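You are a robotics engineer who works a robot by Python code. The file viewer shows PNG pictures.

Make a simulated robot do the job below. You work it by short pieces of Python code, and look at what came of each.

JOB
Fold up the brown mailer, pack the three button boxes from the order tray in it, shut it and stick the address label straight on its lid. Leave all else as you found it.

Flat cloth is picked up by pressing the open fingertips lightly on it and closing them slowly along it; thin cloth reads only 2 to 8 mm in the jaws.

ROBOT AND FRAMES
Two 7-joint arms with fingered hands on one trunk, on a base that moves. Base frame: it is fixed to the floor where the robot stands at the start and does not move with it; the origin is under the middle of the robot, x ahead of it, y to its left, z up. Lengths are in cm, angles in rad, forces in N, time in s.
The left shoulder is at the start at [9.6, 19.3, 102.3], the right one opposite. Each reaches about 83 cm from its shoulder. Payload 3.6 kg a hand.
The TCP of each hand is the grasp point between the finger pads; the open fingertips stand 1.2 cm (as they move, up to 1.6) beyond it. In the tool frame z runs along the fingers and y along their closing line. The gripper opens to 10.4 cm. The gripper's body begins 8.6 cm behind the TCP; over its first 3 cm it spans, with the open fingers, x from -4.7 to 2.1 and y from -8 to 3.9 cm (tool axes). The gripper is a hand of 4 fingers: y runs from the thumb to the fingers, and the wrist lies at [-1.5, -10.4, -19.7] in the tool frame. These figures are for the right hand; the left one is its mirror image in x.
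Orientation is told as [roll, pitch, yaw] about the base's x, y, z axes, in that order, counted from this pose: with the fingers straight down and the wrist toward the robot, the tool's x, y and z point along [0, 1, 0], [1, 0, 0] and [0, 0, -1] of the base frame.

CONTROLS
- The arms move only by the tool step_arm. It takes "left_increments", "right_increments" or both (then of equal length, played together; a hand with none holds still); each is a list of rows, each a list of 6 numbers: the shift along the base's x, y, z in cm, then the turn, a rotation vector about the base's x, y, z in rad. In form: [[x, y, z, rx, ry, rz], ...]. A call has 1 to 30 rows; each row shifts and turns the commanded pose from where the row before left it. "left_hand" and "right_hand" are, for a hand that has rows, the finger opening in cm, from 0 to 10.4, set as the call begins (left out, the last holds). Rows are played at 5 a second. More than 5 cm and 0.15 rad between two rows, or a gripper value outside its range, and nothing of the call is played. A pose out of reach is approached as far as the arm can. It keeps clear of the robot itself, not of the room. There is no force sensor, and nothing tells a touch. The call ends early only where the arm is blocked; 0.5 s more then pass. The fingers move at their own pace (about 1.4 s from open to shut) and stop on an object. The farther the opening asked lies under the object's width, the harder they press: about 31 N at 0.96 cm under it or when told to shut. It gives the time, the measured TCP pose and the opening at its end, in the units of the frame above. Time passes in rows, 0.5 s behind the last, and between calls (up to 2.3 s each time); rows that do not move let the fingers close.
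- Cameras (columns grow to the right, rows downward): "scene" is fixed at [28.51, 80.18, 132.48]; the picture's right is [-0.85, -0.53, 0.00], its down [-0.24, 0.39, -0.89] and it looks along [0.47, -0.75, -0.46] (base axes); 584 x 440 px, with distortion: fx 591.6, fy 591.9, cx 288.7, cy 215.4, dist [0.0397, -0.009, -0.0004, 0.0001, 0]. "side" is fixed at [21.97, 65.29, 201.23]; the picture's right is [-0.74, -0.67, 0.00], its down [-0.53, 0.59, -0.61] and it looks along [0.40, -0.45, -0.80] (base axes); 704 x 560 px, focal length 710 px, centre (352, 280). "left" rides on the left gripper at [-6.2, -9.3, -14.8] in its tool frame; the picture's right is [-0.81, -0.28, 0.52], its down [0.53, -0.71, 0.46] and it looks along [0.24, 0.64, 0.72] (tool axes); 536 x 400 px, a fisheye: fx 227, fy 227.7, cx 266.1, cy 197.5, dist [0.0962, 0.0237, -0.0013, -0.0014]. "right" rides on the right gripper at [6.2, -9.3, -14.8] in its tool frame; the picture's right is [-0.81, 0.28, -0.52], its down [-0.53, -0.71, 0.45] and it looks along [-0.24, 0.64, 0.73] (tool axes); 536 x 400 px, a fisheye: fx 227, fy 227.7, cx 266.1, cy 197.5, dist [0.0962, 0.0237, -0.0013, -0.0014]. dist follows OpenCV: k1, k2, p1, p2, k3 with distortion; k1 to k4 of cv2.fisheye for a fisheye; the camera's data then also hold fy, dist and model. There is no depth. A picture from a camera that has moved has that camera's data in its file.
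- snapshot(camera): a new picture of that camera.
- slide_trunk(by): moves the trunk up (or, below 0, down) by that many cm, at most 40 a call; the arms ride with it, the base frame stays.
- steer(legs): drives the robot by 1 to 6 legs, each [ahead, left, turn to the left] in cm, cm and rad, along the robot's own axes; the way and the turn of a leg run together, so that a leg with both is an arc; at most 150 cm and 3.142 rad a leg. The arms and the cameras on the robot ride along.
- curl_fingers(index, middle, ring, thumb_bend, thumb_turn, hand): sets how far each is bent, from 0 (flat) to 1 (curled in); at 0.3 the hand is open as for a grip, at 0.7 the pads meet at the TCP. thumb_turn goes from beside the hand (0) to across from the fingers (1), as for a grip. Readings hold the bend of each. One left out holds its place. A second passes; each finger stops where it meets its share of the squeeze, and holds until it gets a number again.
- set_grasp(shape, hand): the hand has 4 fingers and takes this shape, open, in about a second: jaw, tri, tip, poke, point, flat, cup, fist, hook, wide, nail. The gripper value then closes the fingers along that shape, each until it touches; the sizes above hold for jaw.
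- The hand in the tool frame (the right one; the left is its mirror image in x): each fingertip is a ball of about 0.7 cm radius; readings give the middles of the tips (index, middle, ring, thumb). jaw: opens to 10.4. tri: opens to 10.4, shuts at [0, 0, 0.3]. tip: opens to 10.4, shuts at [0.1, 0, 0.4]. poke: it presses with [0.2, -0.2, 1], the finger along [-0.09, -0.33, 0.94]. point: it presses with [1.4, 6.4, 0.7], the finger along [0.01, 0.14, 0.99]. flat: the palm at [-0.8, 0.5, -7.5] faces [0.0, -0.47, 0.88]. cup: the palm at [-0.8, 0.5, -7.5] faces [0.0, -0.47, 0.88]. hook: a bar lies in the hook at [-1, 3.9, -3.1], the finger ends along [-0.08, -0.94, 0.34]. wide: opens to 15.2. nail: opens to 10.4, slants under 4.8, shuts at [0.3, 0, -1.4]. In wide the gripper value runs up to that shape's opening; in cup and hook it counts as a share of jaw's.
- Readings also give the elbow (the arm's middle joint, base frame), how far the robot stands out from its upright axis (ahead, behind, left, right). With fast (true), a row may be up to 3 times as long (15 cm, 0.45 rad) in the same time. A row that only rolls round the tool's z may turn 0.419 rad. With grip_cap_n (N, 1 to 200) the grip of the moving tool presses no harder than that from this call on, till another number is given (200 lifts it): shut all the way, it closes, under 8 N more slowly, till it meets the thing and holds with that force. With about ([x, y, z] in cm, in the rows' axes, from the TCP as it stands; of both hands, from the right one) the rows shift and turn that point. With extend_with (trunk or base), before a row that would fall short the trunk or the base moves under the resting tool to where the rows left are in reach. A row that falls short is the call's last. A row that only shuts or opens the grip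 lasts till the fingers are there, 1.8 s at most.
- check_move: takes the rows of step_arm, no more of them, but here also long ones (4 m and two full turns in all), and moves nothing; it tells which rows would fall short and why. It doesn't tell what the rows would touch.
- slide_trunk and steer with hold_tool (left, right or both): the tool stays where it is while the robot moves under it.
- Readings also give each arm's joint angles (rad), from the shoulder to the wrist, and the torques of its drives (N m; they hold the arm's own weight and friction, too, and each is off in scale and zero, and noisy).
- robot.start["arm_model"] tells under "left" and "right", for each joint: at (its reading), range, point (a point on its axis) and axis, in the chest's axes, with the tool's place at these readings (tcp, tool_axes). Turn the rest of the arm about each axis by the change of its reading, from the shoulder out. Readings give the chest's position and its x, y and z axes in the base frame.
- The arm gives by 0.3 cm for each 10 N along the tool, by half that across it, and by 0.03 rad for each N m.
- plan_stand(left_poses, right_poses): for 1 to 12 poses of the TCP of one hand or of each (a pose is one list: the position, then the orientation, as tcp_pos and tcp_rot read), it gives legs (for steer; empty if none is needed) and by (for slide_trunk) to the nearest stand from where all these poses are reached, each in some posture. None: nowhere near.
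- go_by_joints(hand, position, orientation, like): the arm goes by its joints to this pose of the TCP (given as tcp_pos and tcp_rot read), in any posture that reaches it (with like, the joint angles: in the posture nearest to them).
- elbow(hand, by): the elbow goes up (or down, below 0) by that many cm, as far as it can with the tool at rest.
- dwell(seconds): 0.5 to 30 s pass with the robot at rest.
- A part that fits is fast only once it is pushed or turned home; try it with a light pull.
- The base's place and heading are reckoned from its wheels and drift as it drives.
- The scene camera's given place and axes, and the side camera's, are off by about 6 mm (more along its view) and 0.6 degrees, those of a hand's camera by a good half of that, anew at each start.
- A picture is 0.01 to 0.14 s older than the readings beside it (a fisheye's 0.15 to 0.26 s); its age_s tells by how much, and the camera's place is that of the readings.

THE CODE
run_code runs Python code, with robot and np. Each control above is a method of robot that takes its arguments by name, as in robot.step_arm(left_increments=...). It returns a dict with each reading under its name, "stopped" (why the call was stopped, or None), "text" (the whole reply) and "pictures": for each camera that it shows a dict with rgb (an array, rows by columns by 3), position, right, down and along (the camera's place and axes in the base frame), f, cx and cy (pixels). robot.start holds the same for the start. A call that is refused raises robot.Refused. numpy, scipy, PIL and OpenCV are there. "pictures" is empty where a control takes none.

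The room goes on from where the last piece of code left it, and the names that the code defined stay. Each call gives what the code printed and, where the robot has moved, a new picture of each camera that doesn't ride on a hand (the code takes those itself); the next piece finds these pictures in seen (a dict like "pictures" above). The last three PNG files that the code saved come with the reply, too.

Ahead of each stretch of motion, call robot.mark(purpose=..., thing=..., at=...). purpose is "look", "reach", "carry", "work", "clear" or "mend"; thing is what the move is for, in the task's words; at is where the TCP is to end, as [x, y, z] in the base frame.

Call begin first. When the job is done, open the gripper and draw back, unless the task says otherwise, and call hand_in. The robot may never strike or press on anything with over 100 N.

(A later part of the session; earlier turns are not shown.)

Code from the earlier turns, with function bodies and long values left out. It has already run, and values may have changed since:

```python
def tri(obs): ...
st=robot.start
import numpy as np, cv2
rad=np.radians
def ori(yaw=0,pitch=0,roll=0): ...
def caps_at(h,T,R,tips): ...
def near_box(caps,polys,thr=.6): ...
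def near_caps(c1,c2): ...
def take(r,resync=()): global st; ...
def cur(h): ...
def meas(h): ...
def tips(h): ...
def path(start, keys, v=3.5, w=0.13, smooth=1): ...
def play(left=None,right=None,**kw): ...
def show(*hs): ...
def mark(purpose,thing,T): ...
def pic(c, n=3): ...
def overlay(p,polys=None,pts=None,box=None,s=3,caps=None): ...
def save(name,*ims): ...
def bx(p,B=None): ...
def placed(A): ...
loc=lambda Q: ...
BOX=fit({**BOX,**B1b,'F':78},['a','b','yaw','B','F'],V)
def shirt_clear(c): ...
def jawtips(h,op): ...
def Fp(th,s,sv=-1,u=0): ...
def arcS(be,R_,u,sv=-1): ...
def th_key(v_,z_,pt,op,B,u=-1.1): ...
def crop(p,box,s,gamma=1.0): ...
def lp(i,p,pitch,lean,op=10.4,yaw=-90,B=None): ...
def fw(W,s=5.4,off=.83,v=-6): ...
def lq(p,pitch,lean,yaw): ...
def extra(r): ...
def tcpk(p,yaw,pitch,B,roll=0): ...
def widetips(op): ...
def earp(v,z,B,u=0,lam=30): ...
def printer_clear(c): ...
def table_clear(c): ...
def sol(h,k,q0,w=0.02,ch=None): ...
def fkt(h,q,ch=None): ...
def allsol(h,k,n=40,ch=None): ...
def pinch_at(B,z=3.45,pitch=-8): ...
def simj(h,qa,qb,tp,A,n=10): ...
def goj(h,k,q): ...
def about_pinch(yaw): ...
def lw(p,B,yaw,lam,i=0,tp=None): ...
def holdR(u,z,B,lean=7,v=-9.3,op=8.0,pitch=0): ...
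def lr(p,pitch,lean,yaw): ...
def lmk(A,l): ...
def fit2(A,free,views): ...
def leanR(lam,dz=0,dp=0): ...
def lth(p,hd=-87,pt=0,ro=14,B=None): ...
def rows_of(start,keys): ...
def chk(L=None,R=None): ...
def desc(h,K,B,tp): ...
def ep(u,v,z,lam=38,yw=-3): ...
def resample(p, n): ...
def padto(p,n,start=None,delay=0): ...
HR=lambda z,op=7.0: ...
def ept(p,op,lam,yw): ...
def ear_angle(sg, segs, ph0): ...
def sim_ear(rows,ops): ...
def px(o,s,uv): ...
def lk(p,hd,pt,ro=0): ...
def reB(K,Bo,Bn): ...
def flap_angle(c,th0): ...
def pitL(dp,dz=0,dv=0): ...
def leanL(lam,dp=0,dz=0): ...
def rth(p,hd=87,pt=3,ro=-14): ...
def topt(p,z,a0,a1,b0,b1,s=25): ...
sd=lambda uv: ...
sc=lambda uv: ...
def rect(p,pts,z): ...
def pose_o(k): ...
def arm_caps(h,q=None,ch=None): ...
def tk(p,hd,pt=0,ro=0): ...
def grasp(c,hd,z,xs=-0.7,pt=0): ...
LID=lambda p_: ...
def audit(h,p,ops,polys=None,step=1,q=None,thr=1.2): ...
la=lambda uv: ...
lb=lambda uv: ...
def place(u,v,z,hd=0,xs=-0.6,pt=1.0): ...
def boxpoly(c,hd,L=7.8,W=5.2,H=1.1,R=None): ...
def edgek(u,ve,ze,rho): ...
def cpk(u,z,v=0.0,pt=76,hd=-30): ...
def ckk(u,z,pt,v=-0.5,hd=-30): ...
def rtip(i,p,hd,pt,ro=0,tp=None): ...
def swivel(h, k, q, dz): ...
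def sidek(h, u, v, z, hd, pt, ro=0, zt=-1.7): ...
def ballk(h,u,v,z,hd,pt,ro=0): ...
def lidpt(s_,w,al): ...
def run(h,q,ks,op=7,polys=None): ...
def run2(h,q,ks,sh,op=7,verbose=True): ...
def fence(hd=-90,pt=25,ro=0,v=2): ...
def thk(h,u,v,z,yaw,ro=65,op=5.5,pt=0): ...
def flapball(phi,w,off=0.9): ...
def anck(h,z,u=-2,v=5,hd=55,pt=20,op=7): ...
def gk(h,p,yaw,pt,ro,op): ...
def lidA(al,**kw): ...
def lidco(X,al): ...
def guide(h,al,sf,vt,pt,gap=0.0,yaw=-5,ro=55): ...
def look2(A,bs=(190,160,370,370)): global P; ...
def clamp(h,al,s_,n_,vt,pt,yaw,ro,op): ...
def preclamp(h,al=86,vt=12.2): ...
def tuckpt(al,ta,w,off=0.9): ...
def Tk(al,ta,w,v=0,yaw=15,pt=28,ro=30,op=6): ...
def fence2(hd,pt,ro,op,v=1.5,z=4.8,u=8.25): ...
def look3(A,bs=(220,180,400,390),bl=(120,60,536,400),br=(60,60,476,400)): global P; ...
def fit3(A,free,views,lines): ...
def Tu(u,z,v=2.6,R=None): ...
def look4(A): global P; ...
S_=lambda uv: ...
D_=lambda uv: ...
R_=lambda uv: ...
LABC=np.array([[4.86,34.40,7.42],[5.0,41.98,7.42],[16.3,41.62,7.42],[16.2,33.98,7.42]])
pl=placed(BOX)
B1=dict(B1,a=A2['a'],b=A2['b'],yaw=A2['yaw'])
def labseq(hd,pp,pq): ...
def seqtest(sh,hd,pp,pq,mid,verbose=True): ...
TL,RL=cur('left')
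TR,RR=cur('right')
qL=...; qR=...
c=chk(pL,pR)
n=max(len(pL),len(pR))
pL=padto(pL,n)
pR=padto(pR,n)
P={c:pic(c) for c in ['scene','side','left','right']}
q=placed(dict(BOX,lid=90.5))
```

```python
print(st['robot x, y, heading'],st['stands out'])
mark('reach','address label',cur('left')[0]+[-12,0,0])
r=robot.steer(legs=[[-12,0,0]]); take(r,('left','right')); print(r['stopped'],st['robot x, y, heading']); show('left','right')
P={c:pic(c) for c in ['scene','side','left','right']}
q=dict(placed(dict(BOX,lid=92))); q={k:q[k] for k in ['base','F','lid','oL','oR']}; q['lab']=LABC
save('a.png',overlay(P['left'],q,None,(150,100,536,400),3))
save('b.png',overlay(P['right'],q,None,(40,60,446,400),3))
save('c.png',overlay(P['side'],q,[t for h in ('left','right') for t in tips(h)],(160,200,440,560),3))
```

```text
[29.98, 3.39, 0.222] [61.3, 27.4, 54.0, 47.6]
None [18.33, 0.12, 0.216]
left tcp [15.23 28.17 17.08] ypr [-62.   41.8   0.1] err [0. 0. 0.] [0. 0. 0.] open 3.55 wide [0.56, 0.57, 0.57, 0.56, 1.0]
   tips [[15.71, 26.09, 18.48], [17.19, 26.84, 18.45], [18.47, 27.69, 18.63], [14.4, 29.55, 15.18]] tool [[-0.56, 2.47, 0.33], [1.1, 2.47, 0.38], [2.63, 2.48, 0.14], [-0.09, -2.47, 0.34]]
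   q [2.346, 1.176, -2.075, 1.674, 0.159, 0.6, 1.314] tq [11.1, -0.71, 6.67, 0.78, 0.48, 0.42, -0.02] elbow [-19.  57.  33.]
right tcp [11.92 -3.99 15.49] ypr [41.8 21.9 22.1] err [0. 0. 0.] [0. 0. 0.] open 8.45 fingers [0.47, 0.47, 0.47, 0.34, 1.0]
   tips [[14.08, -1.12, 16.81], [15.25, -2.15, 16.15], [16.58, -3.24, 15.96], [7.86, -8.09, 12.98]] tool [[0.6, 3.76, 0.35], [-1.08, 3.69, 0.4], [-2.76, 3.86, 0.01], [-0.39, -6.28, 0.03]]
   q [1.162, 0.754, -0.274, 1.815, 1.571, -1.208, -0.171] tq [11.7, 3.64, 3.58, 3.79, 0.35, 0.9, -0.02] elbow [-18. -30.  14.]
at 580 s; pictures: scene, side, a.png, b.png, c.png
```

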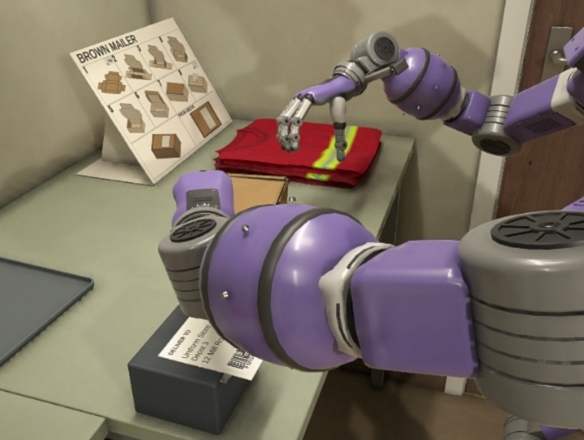

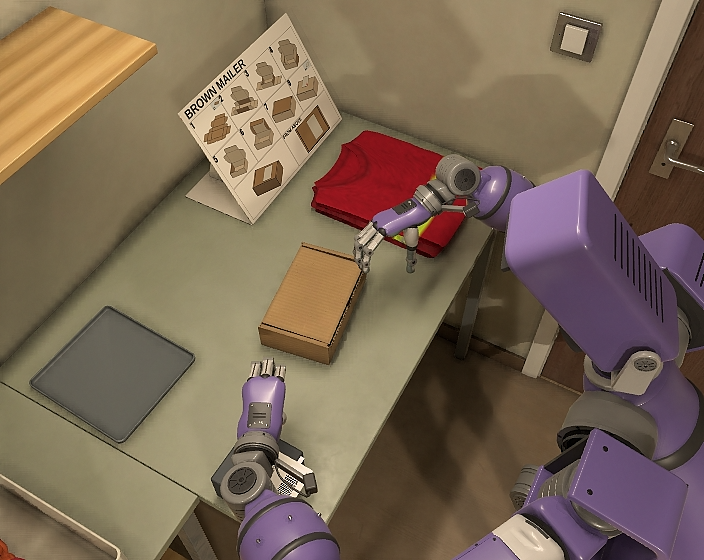

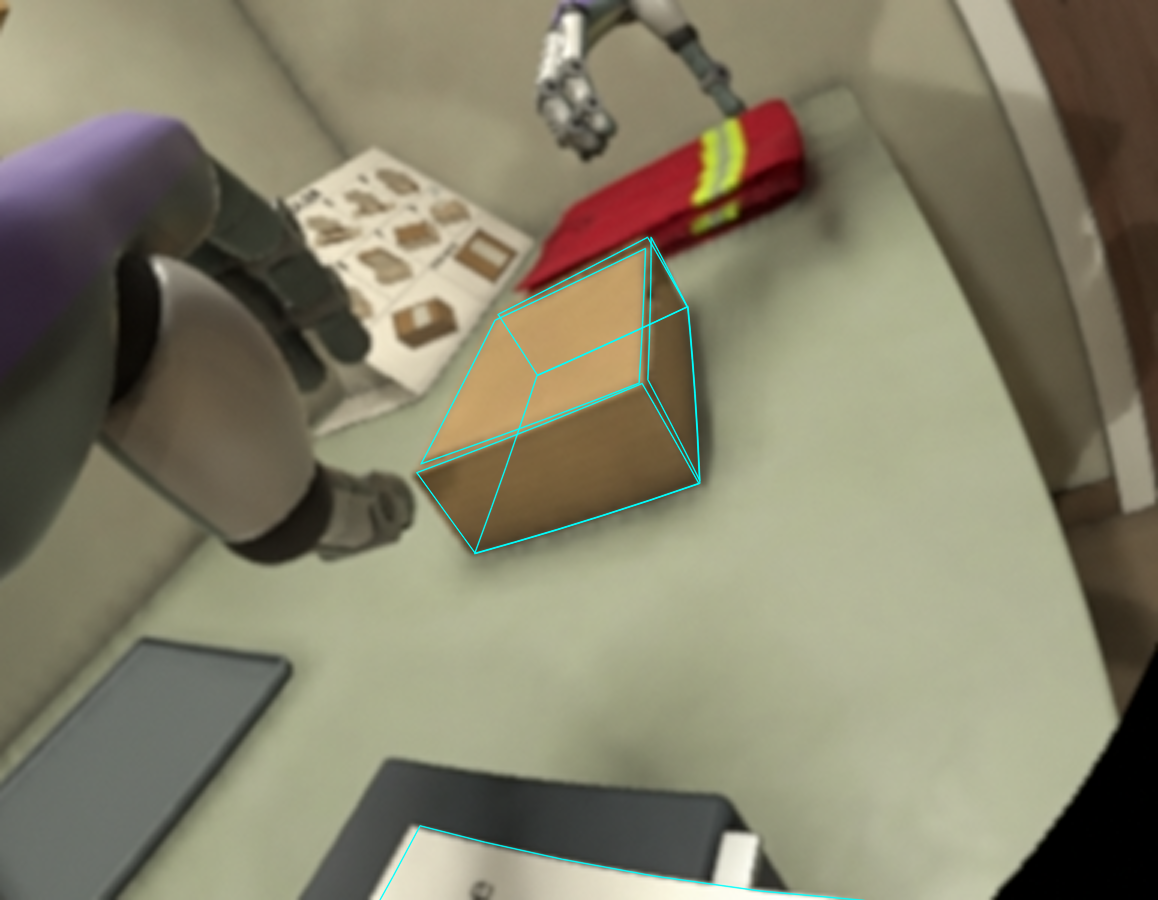

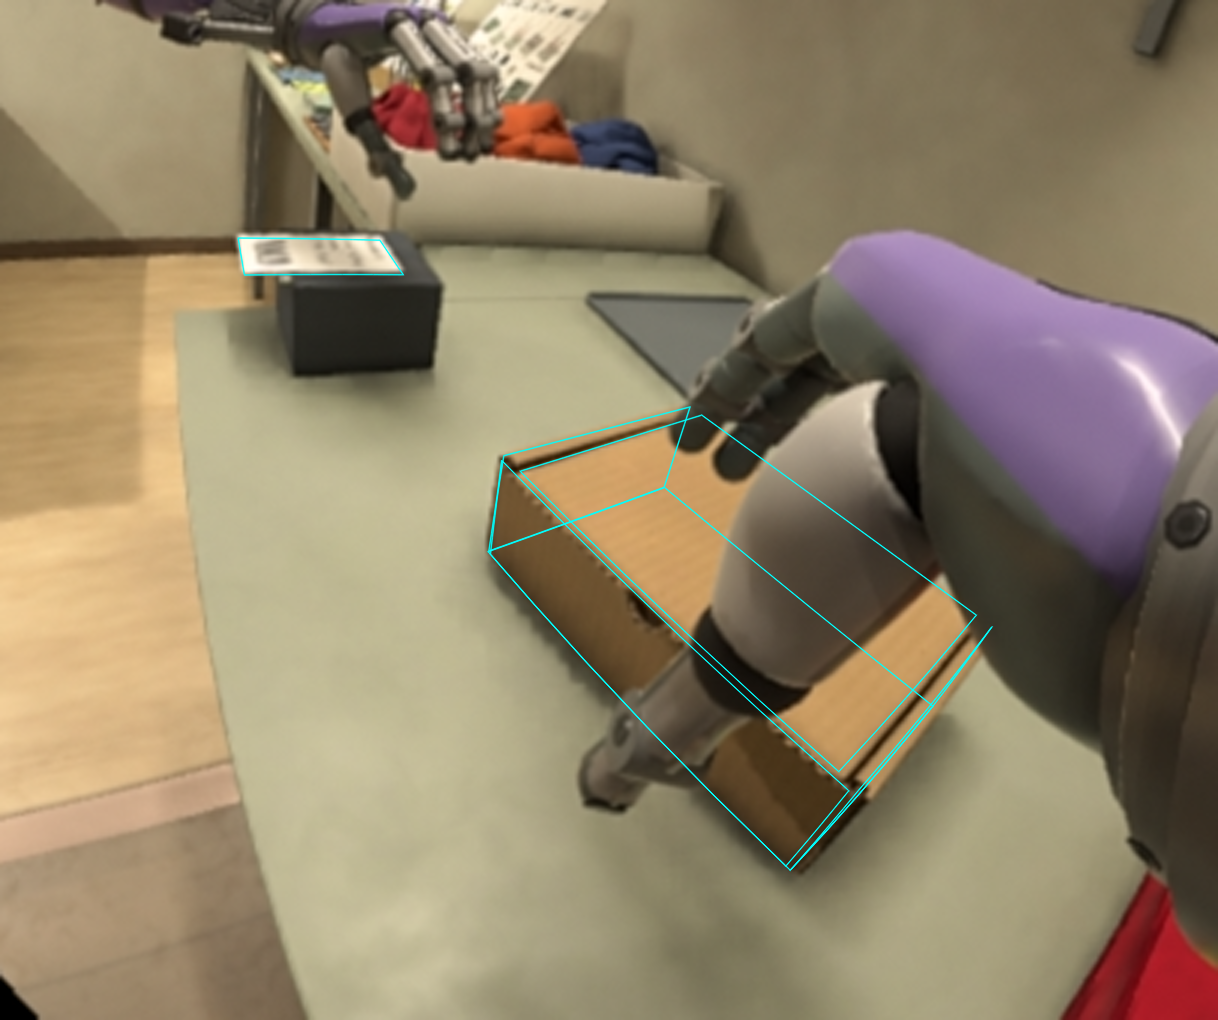

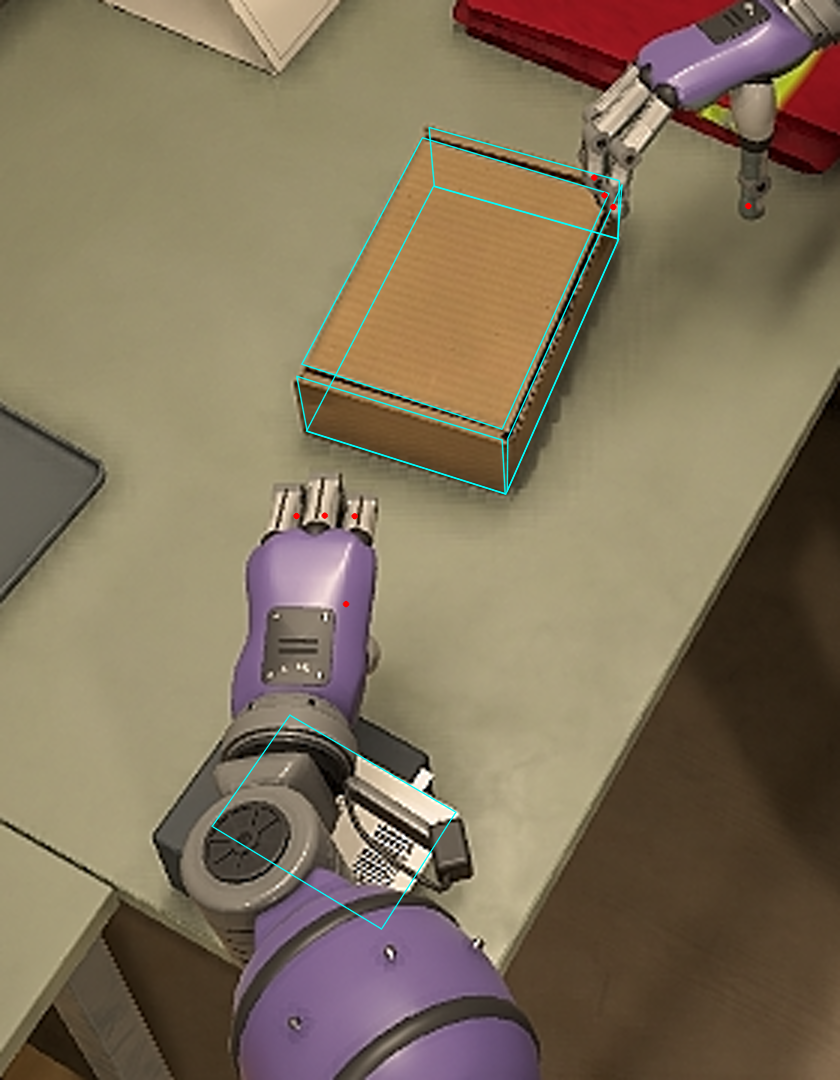

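```python
RG=ori(-30,77,0); G=np.array([5.98,38.05,7.55])
print(np.round(jawtips('left',0.1)@RG.T+G,2))
pL=path(cur('left'),[(np.array([5,31.5,14.5]),ori(-43,60,0)),(G+[-3.8,-1.6,1.5],ori(-33,73,0)),(G+[-3.2,0,0],RG,1.2)],v=3)
q=np.array(st['left_joint angles'])
for k in pL:
    q=sol('left',k,q)[0]; c=caps_at('left',*k,jawtips('left',3.5))+arm_caps('left',q)
    print(np.round(k[0],1),printer_clear(c),table_clear(c),near_box(c,{'lab':LABC},2.5),np.round(q,2))
c=chk(pL); print(c)
```

```text
[[ 6.15 37.26  8.2 ]
 [ 7.03 38.71  8.19]
 [ 7.53 40.36  8.36]
 [ 6.03 38.02  6.67]]
[14.6 28.4 16.9] (7.2, 'thumb2') 14.2 {} [ 2.32  1.21 -2.06  1.71  0.18  0.57  1.27]
[12.7 29.  16.4] (6.5, 'thumb2') 13.6 {} [ 2.24  1.31 -2.    1.83  0.29  0.5   1.11]
[10.1 29.8 15.8] (5.6, 'thumb2') 12.9 {} [ 2.11  1.43 -1.94  1.96  0.55  0.46  0.79]
[ 7.6 30.7 15.1] (5.0, 'thumb2') 12.1 {} [ 2.03  1.52 -1.96  2.07  0.85  0.51  0.42]
[ 5.4 31.7 14.2] (4.0, 'thumb2') 11.1 {} [ 1.97  1.57 -2.02  2.13  1.04  0.64  0.15]
[ 4.1 33.2 12.7] (2.3, 'thumb2') 9.5 {('thumb2', 'lab'): 2.5} [ 1.9   1.57 -2.09  2.11  1.12  0.82  0.  ]
[ 3.1 34.8 10.9] (1.4, 'thumb2') 7.6 {('thumb2', 'lab'): 1.7} [ 1.82  1.54 -2.15  2.05  1.16  1.02 -0.09]
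[ 2.5 36.2  9.3] (1.7, 'thumb2') 6.0 {('thumb2', 'lab'): 2.1} [ 1.75  1.48 -2.19  1.98  1.19  1.21 -0.15]
[ 2.5 37.2  8.3] (2.1, 'thumb2') 5.0 {('thumb2', 'lab'): 2.4} [ 1.7   1.43 -2.21  1.92  1.22  1.32 -0.17]
[ 2.7 37.8  7.7] (1.9, 'middle2') 4.4 {('index2', 'lab'): 2.4, ('middle2', 'lab'): 2.0, ('ring2', 'lab'): 2.1} [ 1.68  1.39 -2.21  1.88  1.24  1.39 -0.18]
[ 2.8 38.   7.6] (1.7, 'middle2') 4.2 {('index2', 'lab'): 2.2, ('middle2', 'lab'): 1.8, ('ring2', 'lab'): 1.9} [ 1.67  1.38 -2.21  1.86  1.25  1.41 -0.19]
['every row is in reach']
at 580 s; pictures: scene, side
```

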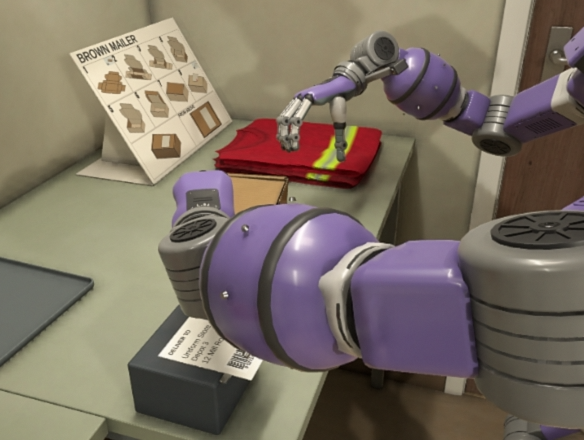

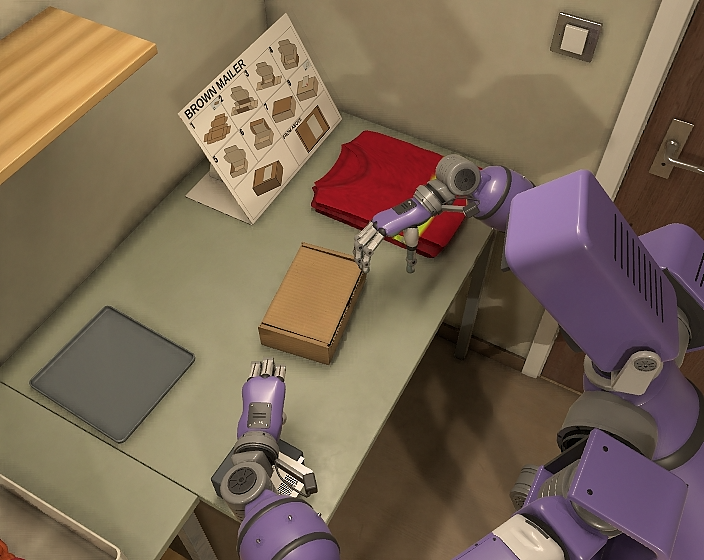

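```python
pL=path(cur('left'),[(np.array([4.3,31.5,14.5]),ori(-43,60,0)),(G+[-4.2,-1.6,1.5],ori(-33,73,0)),(G+[-3.2,0,0],RG,1.2)],v=2.8)
mark('reach','address label',pL[-1][0])
r=play(left=pL); show('left')
P={c:pic(c) for c in ['scene','side','left','right']}
q={'lab':LABC}
save('a.png',crop(P['left'],(200,150,536,400),3,0.8))
save('b.png',overlay(P['left'],q,list(tips('left')),(200,150,536,400),3))
save('c.png',overlay(P['right'],q,list(tips('left')),(60,100,220,200),6),overlay(P['side'],q,list(tips('left')),(220,430,350,530),6))
```

```text
left tcp [ 2.56 38.16  7.39] ypr [-29.8  77.1  -0.1] err [-0.22  0.11 -0.16] [-0.1 -0.1  0.1] open 3.55 wide [0.56, 0.57, 0.57, 0.56, 1.0]
   tips [[3.03, 37.24, 9.73], [3.9, 38.65, 9.71], [4.47, 40.1, 9.78], [2.32, 38.19, 4.91]] tool [[-0.56, 2.47, 0.33], [1.1, 2.47, 0.38], [2.63, 2.48, 0.14], [-0.09, -2.47, 0.34]]
   q [1.635, 1.393, -2.171, 1.862, 1.239, 1.405, -0.178] tq [5.36, 4.22, 4.12, 1.31, -0.06, 0.83, 0.07] elbow [-27.  60.  26.]
at 583 s; pictures: scene, side, a.png, b.png, c.png
```

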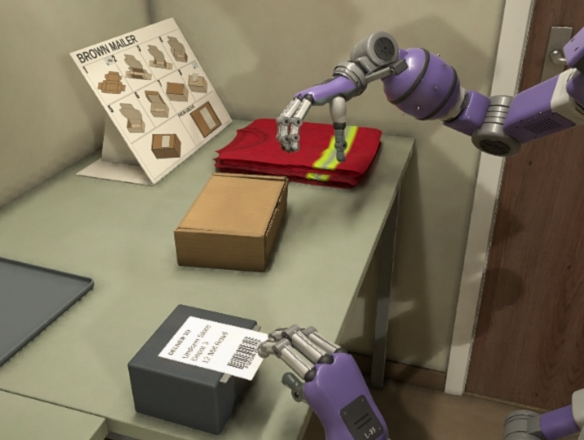

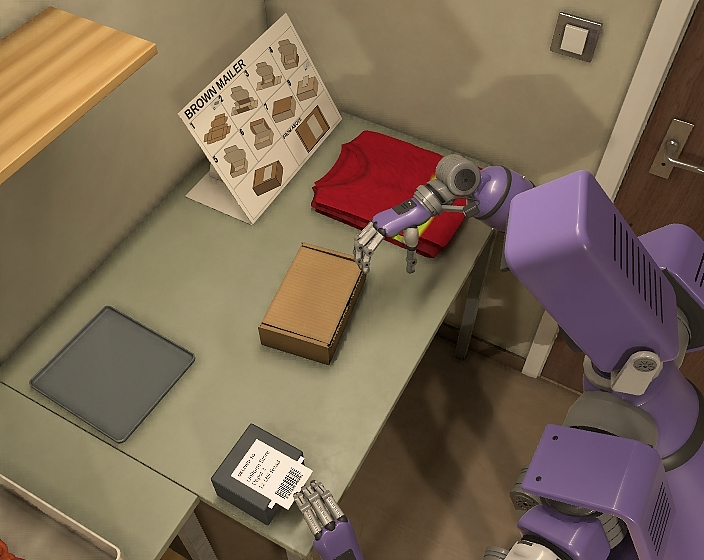

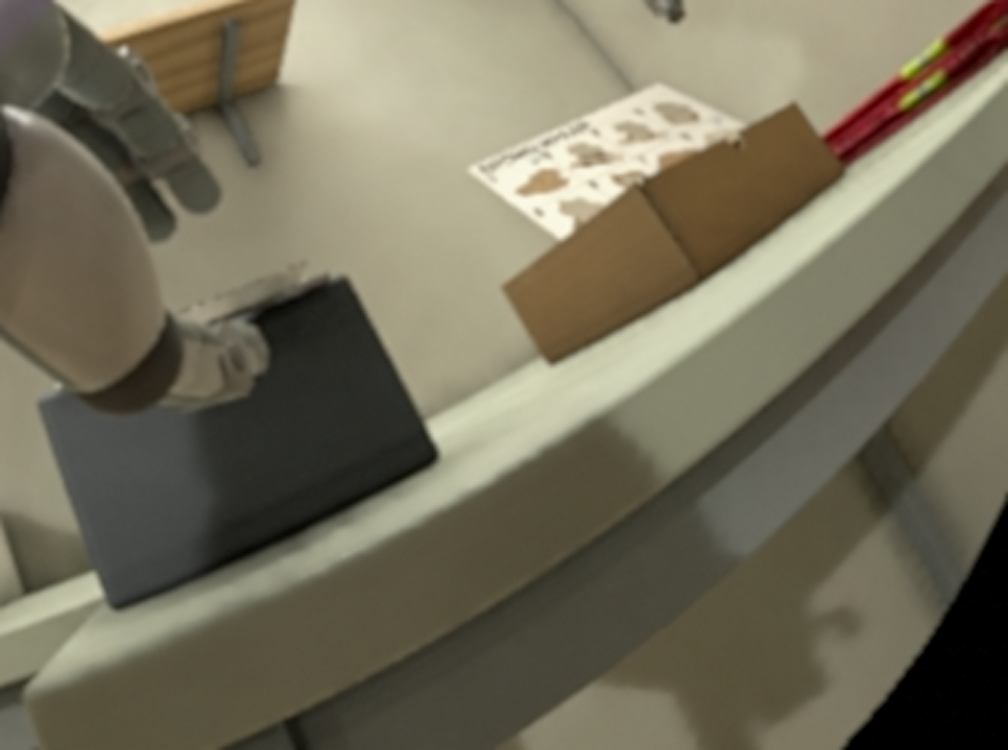

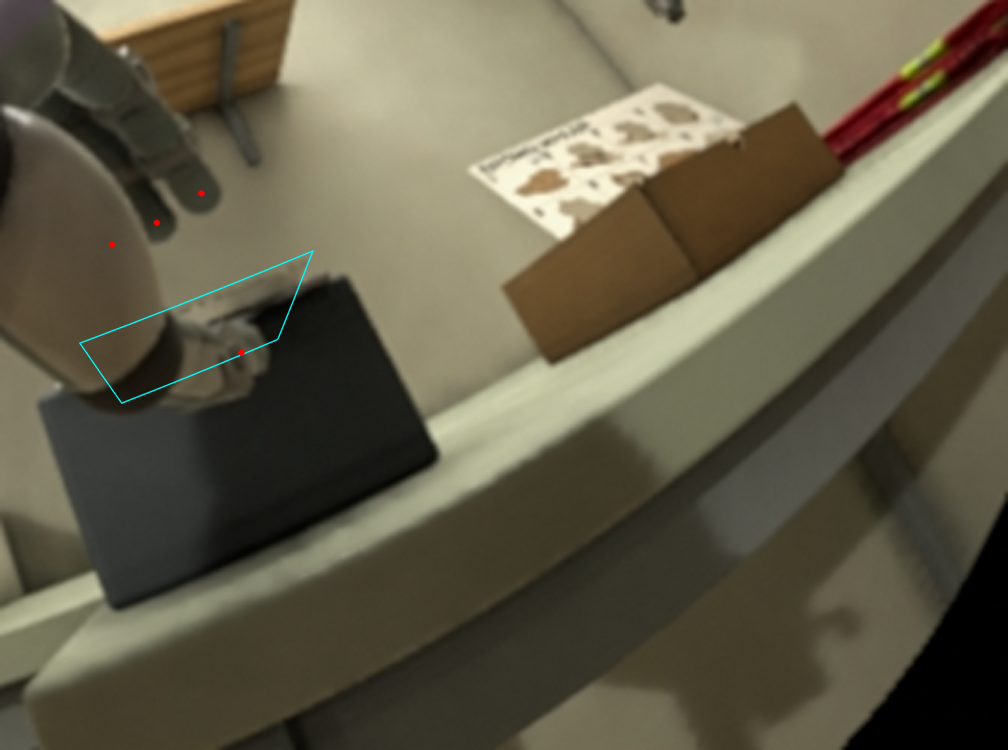

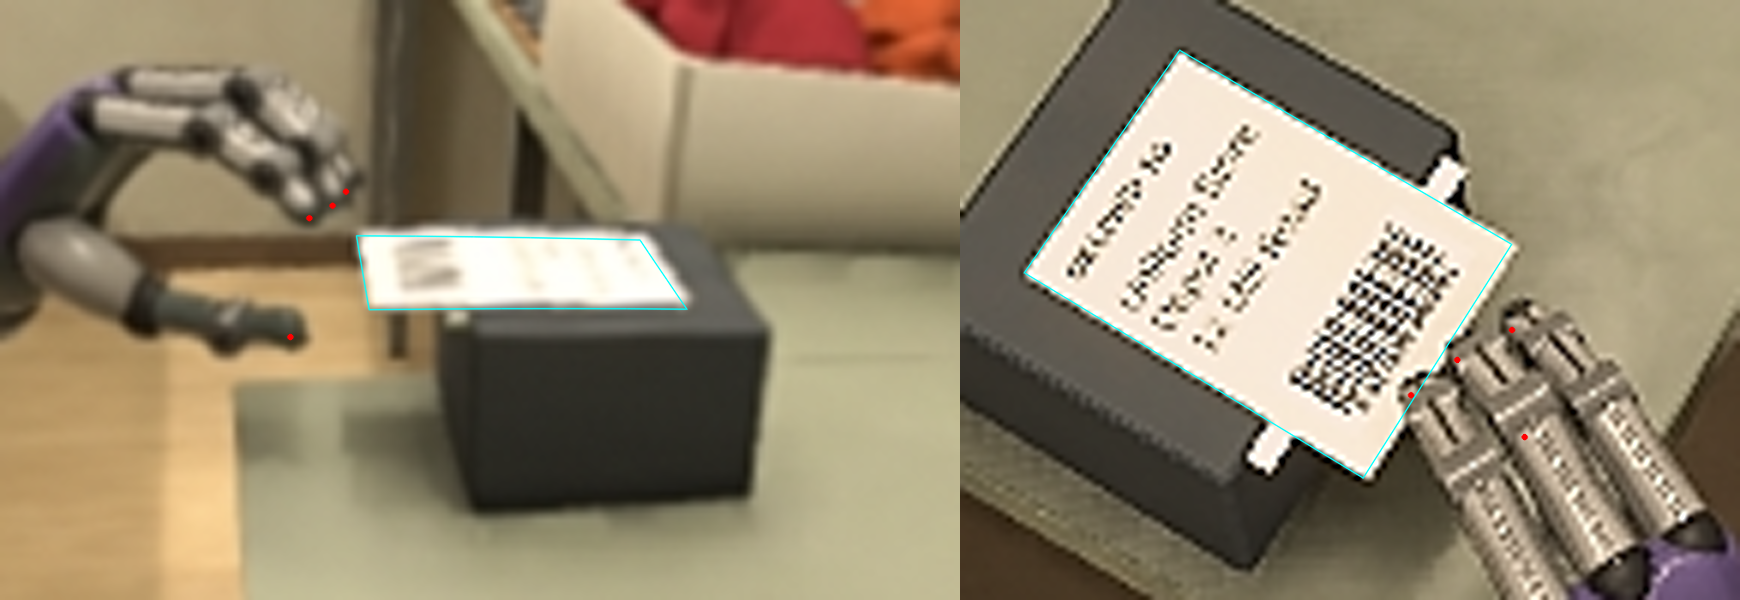

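```python
pL=path(cur('left'),[(G+[0.12,-0.05,0],RG)],v=1.1)
mark('reach','address label',pL[-1][0])
r=play(left=pL); show('left')
th=tips('left')[3]
if th[0]<6.2:
    r=play(left=[cur('left')],left_hand=0,grip_cap_n=10); show('left')
P={c:pic(c) for c in ['scene','side','left','right']}
q={'lab':LABC}
save('a.png',crop(P['left'],(200,150,400,350),4,0.8),crop(P['scene'],(140,290,310,420),6.15))
save('c.png',crop(P['right'],(60,100,220,200),6),overlay(P['side'],q,list(tips('left')),(220,430,350,530),6))
```

```text
left tcp [ 5.87 37.96  7.45] ypr [-29.8  77.   -0.1] err [-0.23 -0.04 -0.1 ] [-0.  0.  0.] open 3.55 wide [0.56, 0.57, 0.57, 0.56, 1.0]
   tips [[6.35, 37.04, 9.78], [7.22, 38.45, 9.77], [7.78, 39.89, 9.84], [5.63, 37.99, 4.97]] tool [[-0.56, 2.47, 0.33], [1.1, 2.47, 0.38], [2.63, 2.48, 0.14], [-0.09, -2.47, 0.34]]
   q [1.651, 1.335, -2.122, 1.792, 1.281, 1.361, -0.14] tq [7.06, 3.9, 4.55, 1.62, -0.02, 0.85, 0.03] elbow [-25.  59.  26.]
left tcp [ 5.77 38.05  7.43] ypr [-30.   77.   -0.1] err [-0.33  0.05 -0.12] [-0.   0.  -0.1] open 0.01 wide [0.68, 0.7, 0.71, 0.7, 1.0]
   tips [[6.02, 37.28, 7.8], [6.76, 38.74, 7.92], [7.31, 40.26, 7.85], [5.92, 38.05, 6.51]] tool [[-0.54, 0.5, 0.51], [1.09, 0.59, 0.39], [2.68, 0.46, 0.13], [0.08, -0.87, 0.34]]
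   q [1.649, 1.337, -2.122, 1.796, 1.279, 1.361, -0.14] tq [6.84, 3.94, 5.13, 1.54, 0.01, 0.73, 0.03] elbow [-26.  59.  26.]
at 586 s; pictures: scene, side, a.png, c.png
```

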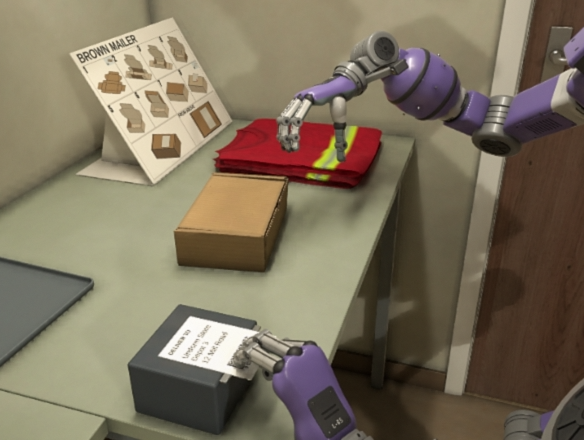

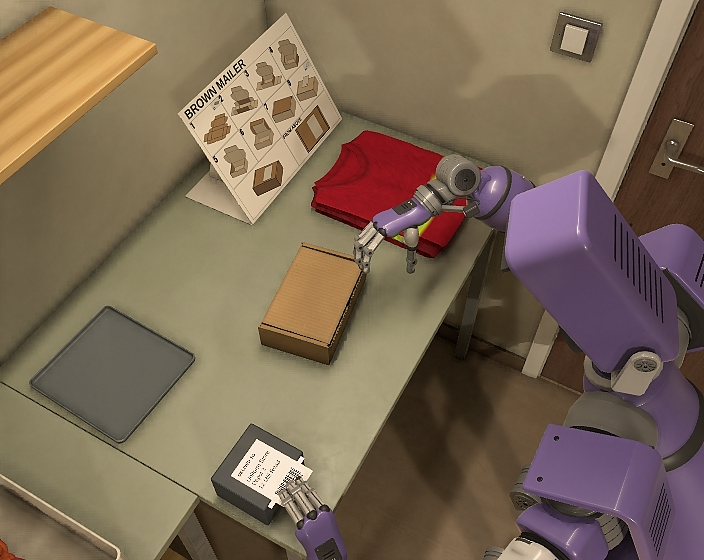

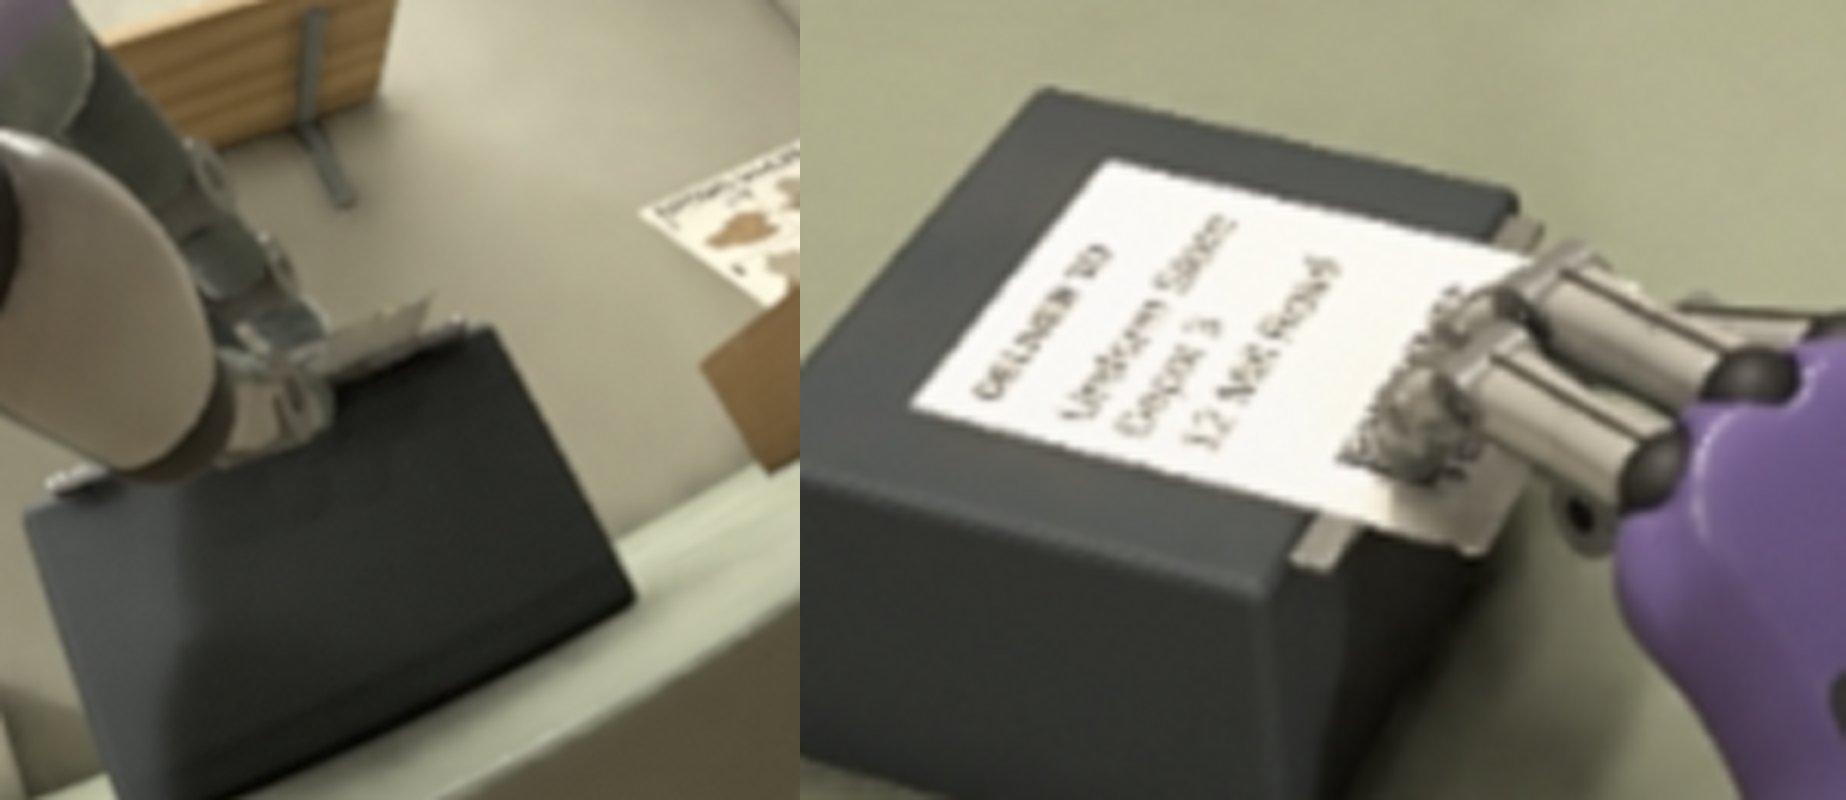

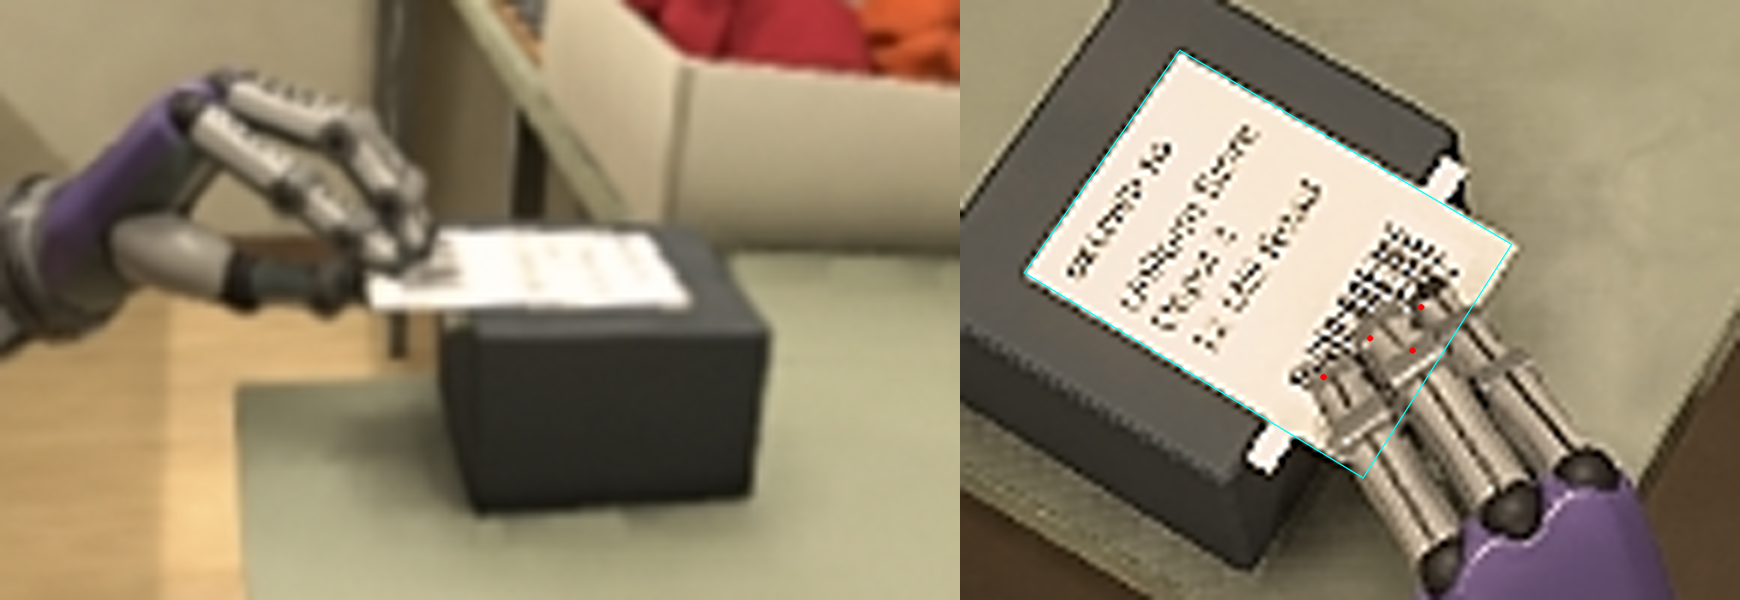

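```python
T,R=cur('left')
pL=path(cur('left'),[(T+[-0.1,0,2],R,0.6),(T+[0,-0.5,6],R,1.3)],v=1.3)
mark('carry','address label',pL[-1][0])
r=play(left=pL); show('left')
P={c:pic(c) for c in ['scene','side','left','right']}
save('a.png',crop(P['left'],(200,150,400,350),4,0.8),crop(P['scene'],(130,260,310,420),5))
save('c.png',crop(P['right'],(60,80,220,180),6),crop(P['side'],(210,425,340,525),6))
```

```text
left tcp [ 5.85 37.41 13.56] ypr [-30.   77.   -0.1] err [-0.25 -0.09  0.01] [-0.   0.  -0.1] open 0.01 wide [0.7, 0.71, 0.72, 0.69, 1.0]
   tips [[5.9, 36.62, 13.67], [6.8, 38.15, 13.79], [7.24, 39.73, 13.72], [5.88, 37.39, 12.73]] tool [[-0.66, 0.2, 0.4], [1.12, 0.32, 0.39], [2.71, 0.16, 0.0], [0.0, -0.8, 0.22]]
   q [1.735, 1.492, -2.037, 1.986, 1.269, 1.175, -0.133] tq [5.62, 2.98, 5.11, 1.6, 0.04, 1.0, 0.07] elbow [-29.  60.  28.]
at 588 s; pictures: scene, side, a.png, c.png
```

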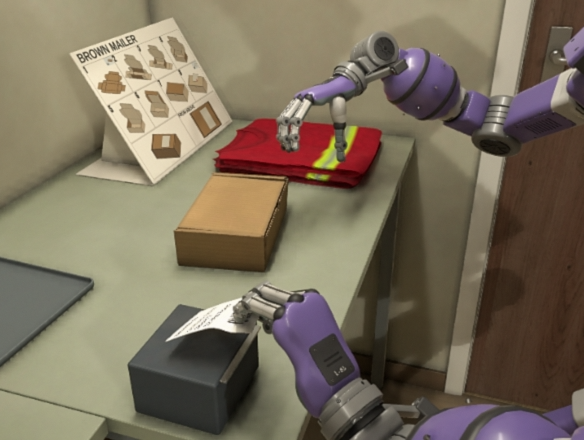

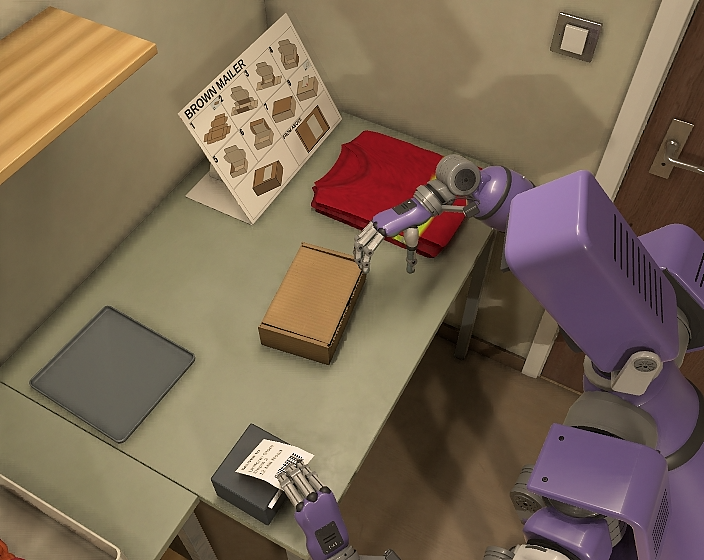

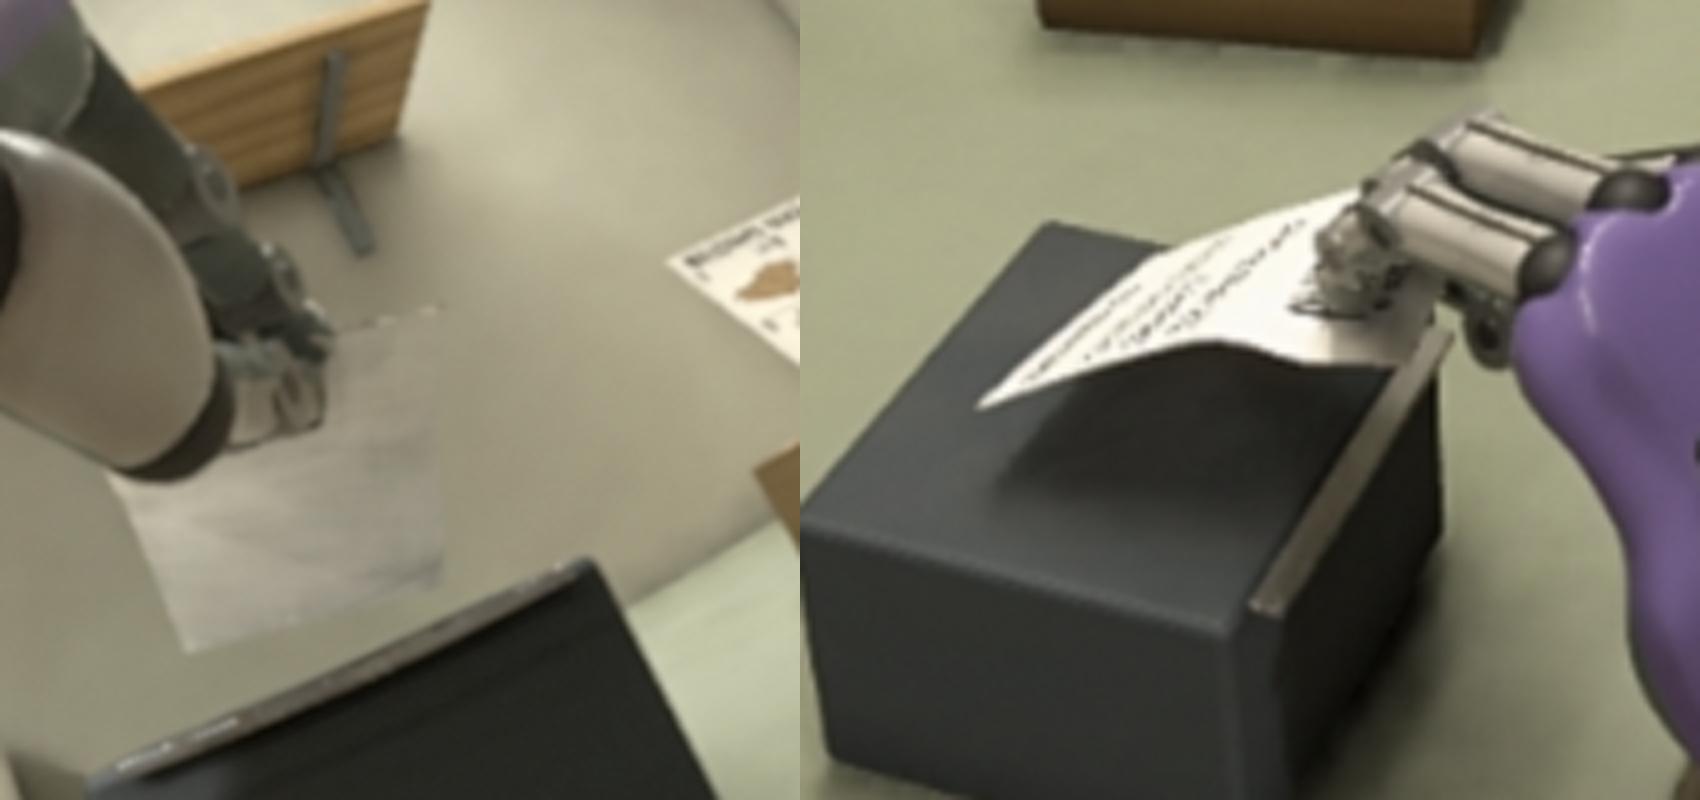

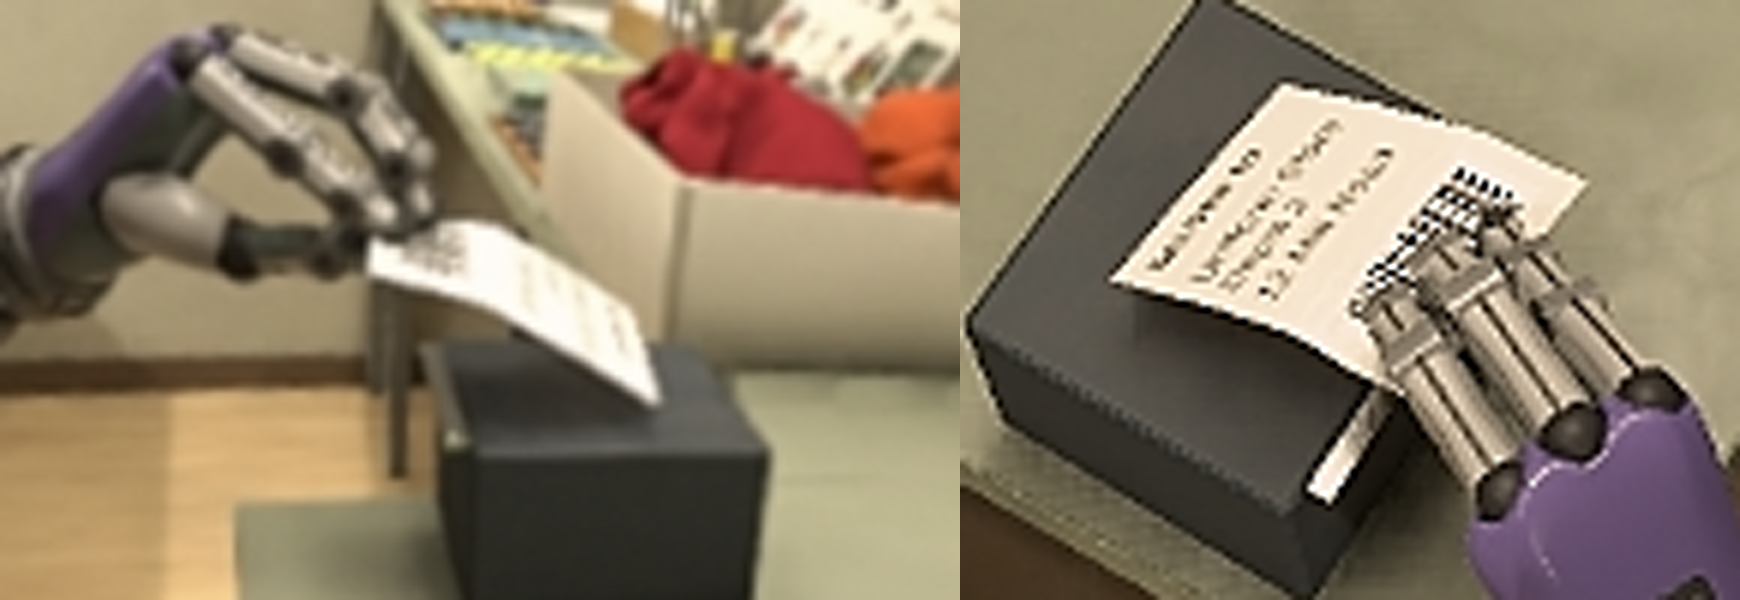

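```python
S_=lambda uv:(P['scene'],px((130,260),5,uv)); D_=lambda uv:(P['side'],px((210,425),6,uv)); R_=lambda uv:(P['right'],px((60,80),6,uv)); L_=lambda uv:(P['left'],px((200,150),4,uv))
C={}
for n,o in [('nearR',[D_((628,182)),R_((368,272)),L_((443,308))]),('nearL',[S_((593,366)),D_((440,393))]),('farL',[S_((177,407)),D_((150,280)),R_((622,300)),L_((187,652))]),('farR',[D_((323,85)),R_((660,405)),L_((442,585))])]:
    x=tri(o); C[n]=x[0]; print(n,np.round(x[0],2),np.round(x[1],1).tolist())
Tm,Rm=meas('left'); LT=np.array([(C[n]-Tm)@Rm for n in ['nearR','nearL','farL','farR']]); print(np.round(LT,2))
e=C['farL']-C['farR']; e2=C['nearL']-C['nearR']; print(np.round(e,2),np.degrees(np.arctan2(-e[0],e[1])),np.round(e2,2),np.degrees(np.arctan2(-e2[0],e2[1])))
```

```text
nearR [ 4.59 33.96 12.99] [[-1.6, 0.1], [-0.8, 0.2], [1.5, -1.5]]
nearL [ 5.49 41.13 12.94] [[-2.1, -0.4], [1.4, 0.4]]
farL [15.21 41.41  9.74] [[-0.4, -1.2], [-0.1, 0.2], [-0.3, 1.1], [-1.3, -1.0]]
farR [14.88 33.91  8.41] [[-1.2, -0.3], [-0.8, -0.1], [1.3, -0.1]]
[[-3.62 -0.42  0.75]
 [ 3.04 -1.09 -1.98]
 [ 8.15 -2.35  6.8 ]
 [ 1.5  -2.86 10.47]]
[0.34 7.5  1.33] -2.56592525068326 [ 0.9   7.17 -0.05] -7.163193228011433
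at 588 s; pictures: none, as the robot has not moved
```

```python
P={c:pic(c,8) for c in ['scene','side']}
im=crop(P['side'],(288,98,336,160),14); save('a.png',im,crop(P['scene'],(185,92,233,154),14))
src=np.float32([(1238,278),(1378,122),(1452,262),(1320,417)]); dst=np.float32([(7.3,11.35),(7.3,-11.35),(-7.4,-11.35),(-7.4,11.35)])
H=cv2.getPerspectiveTransform(src,dst); print(cv2.perspectiveTransform(np.float32([[(1310,222),(1353,177),(1410,285),(1370,333)]]),H))
Hs=cv2.getPerspectiveTransform(np.float32([px((230,85),6.12,(x-840,y)) for x,y in src]),np.float32([(100,100),(700,100),(700,490),(100,490)]))
save('b.png',cv2.warpPerspective(np.array(P['side']['rgb']).astype(np.uint8),Hs,(800,600),flags=cv2.INTER_CUBIC))
```

```text
[[[ 5.7826233  1.2365378]
  [ 5.580492  -5.6538053]
  [-5.6528735 -5.4780006]
  [-5.7388034  1.4745516]]]
at 588 s; pictures: a.png, b.png
```

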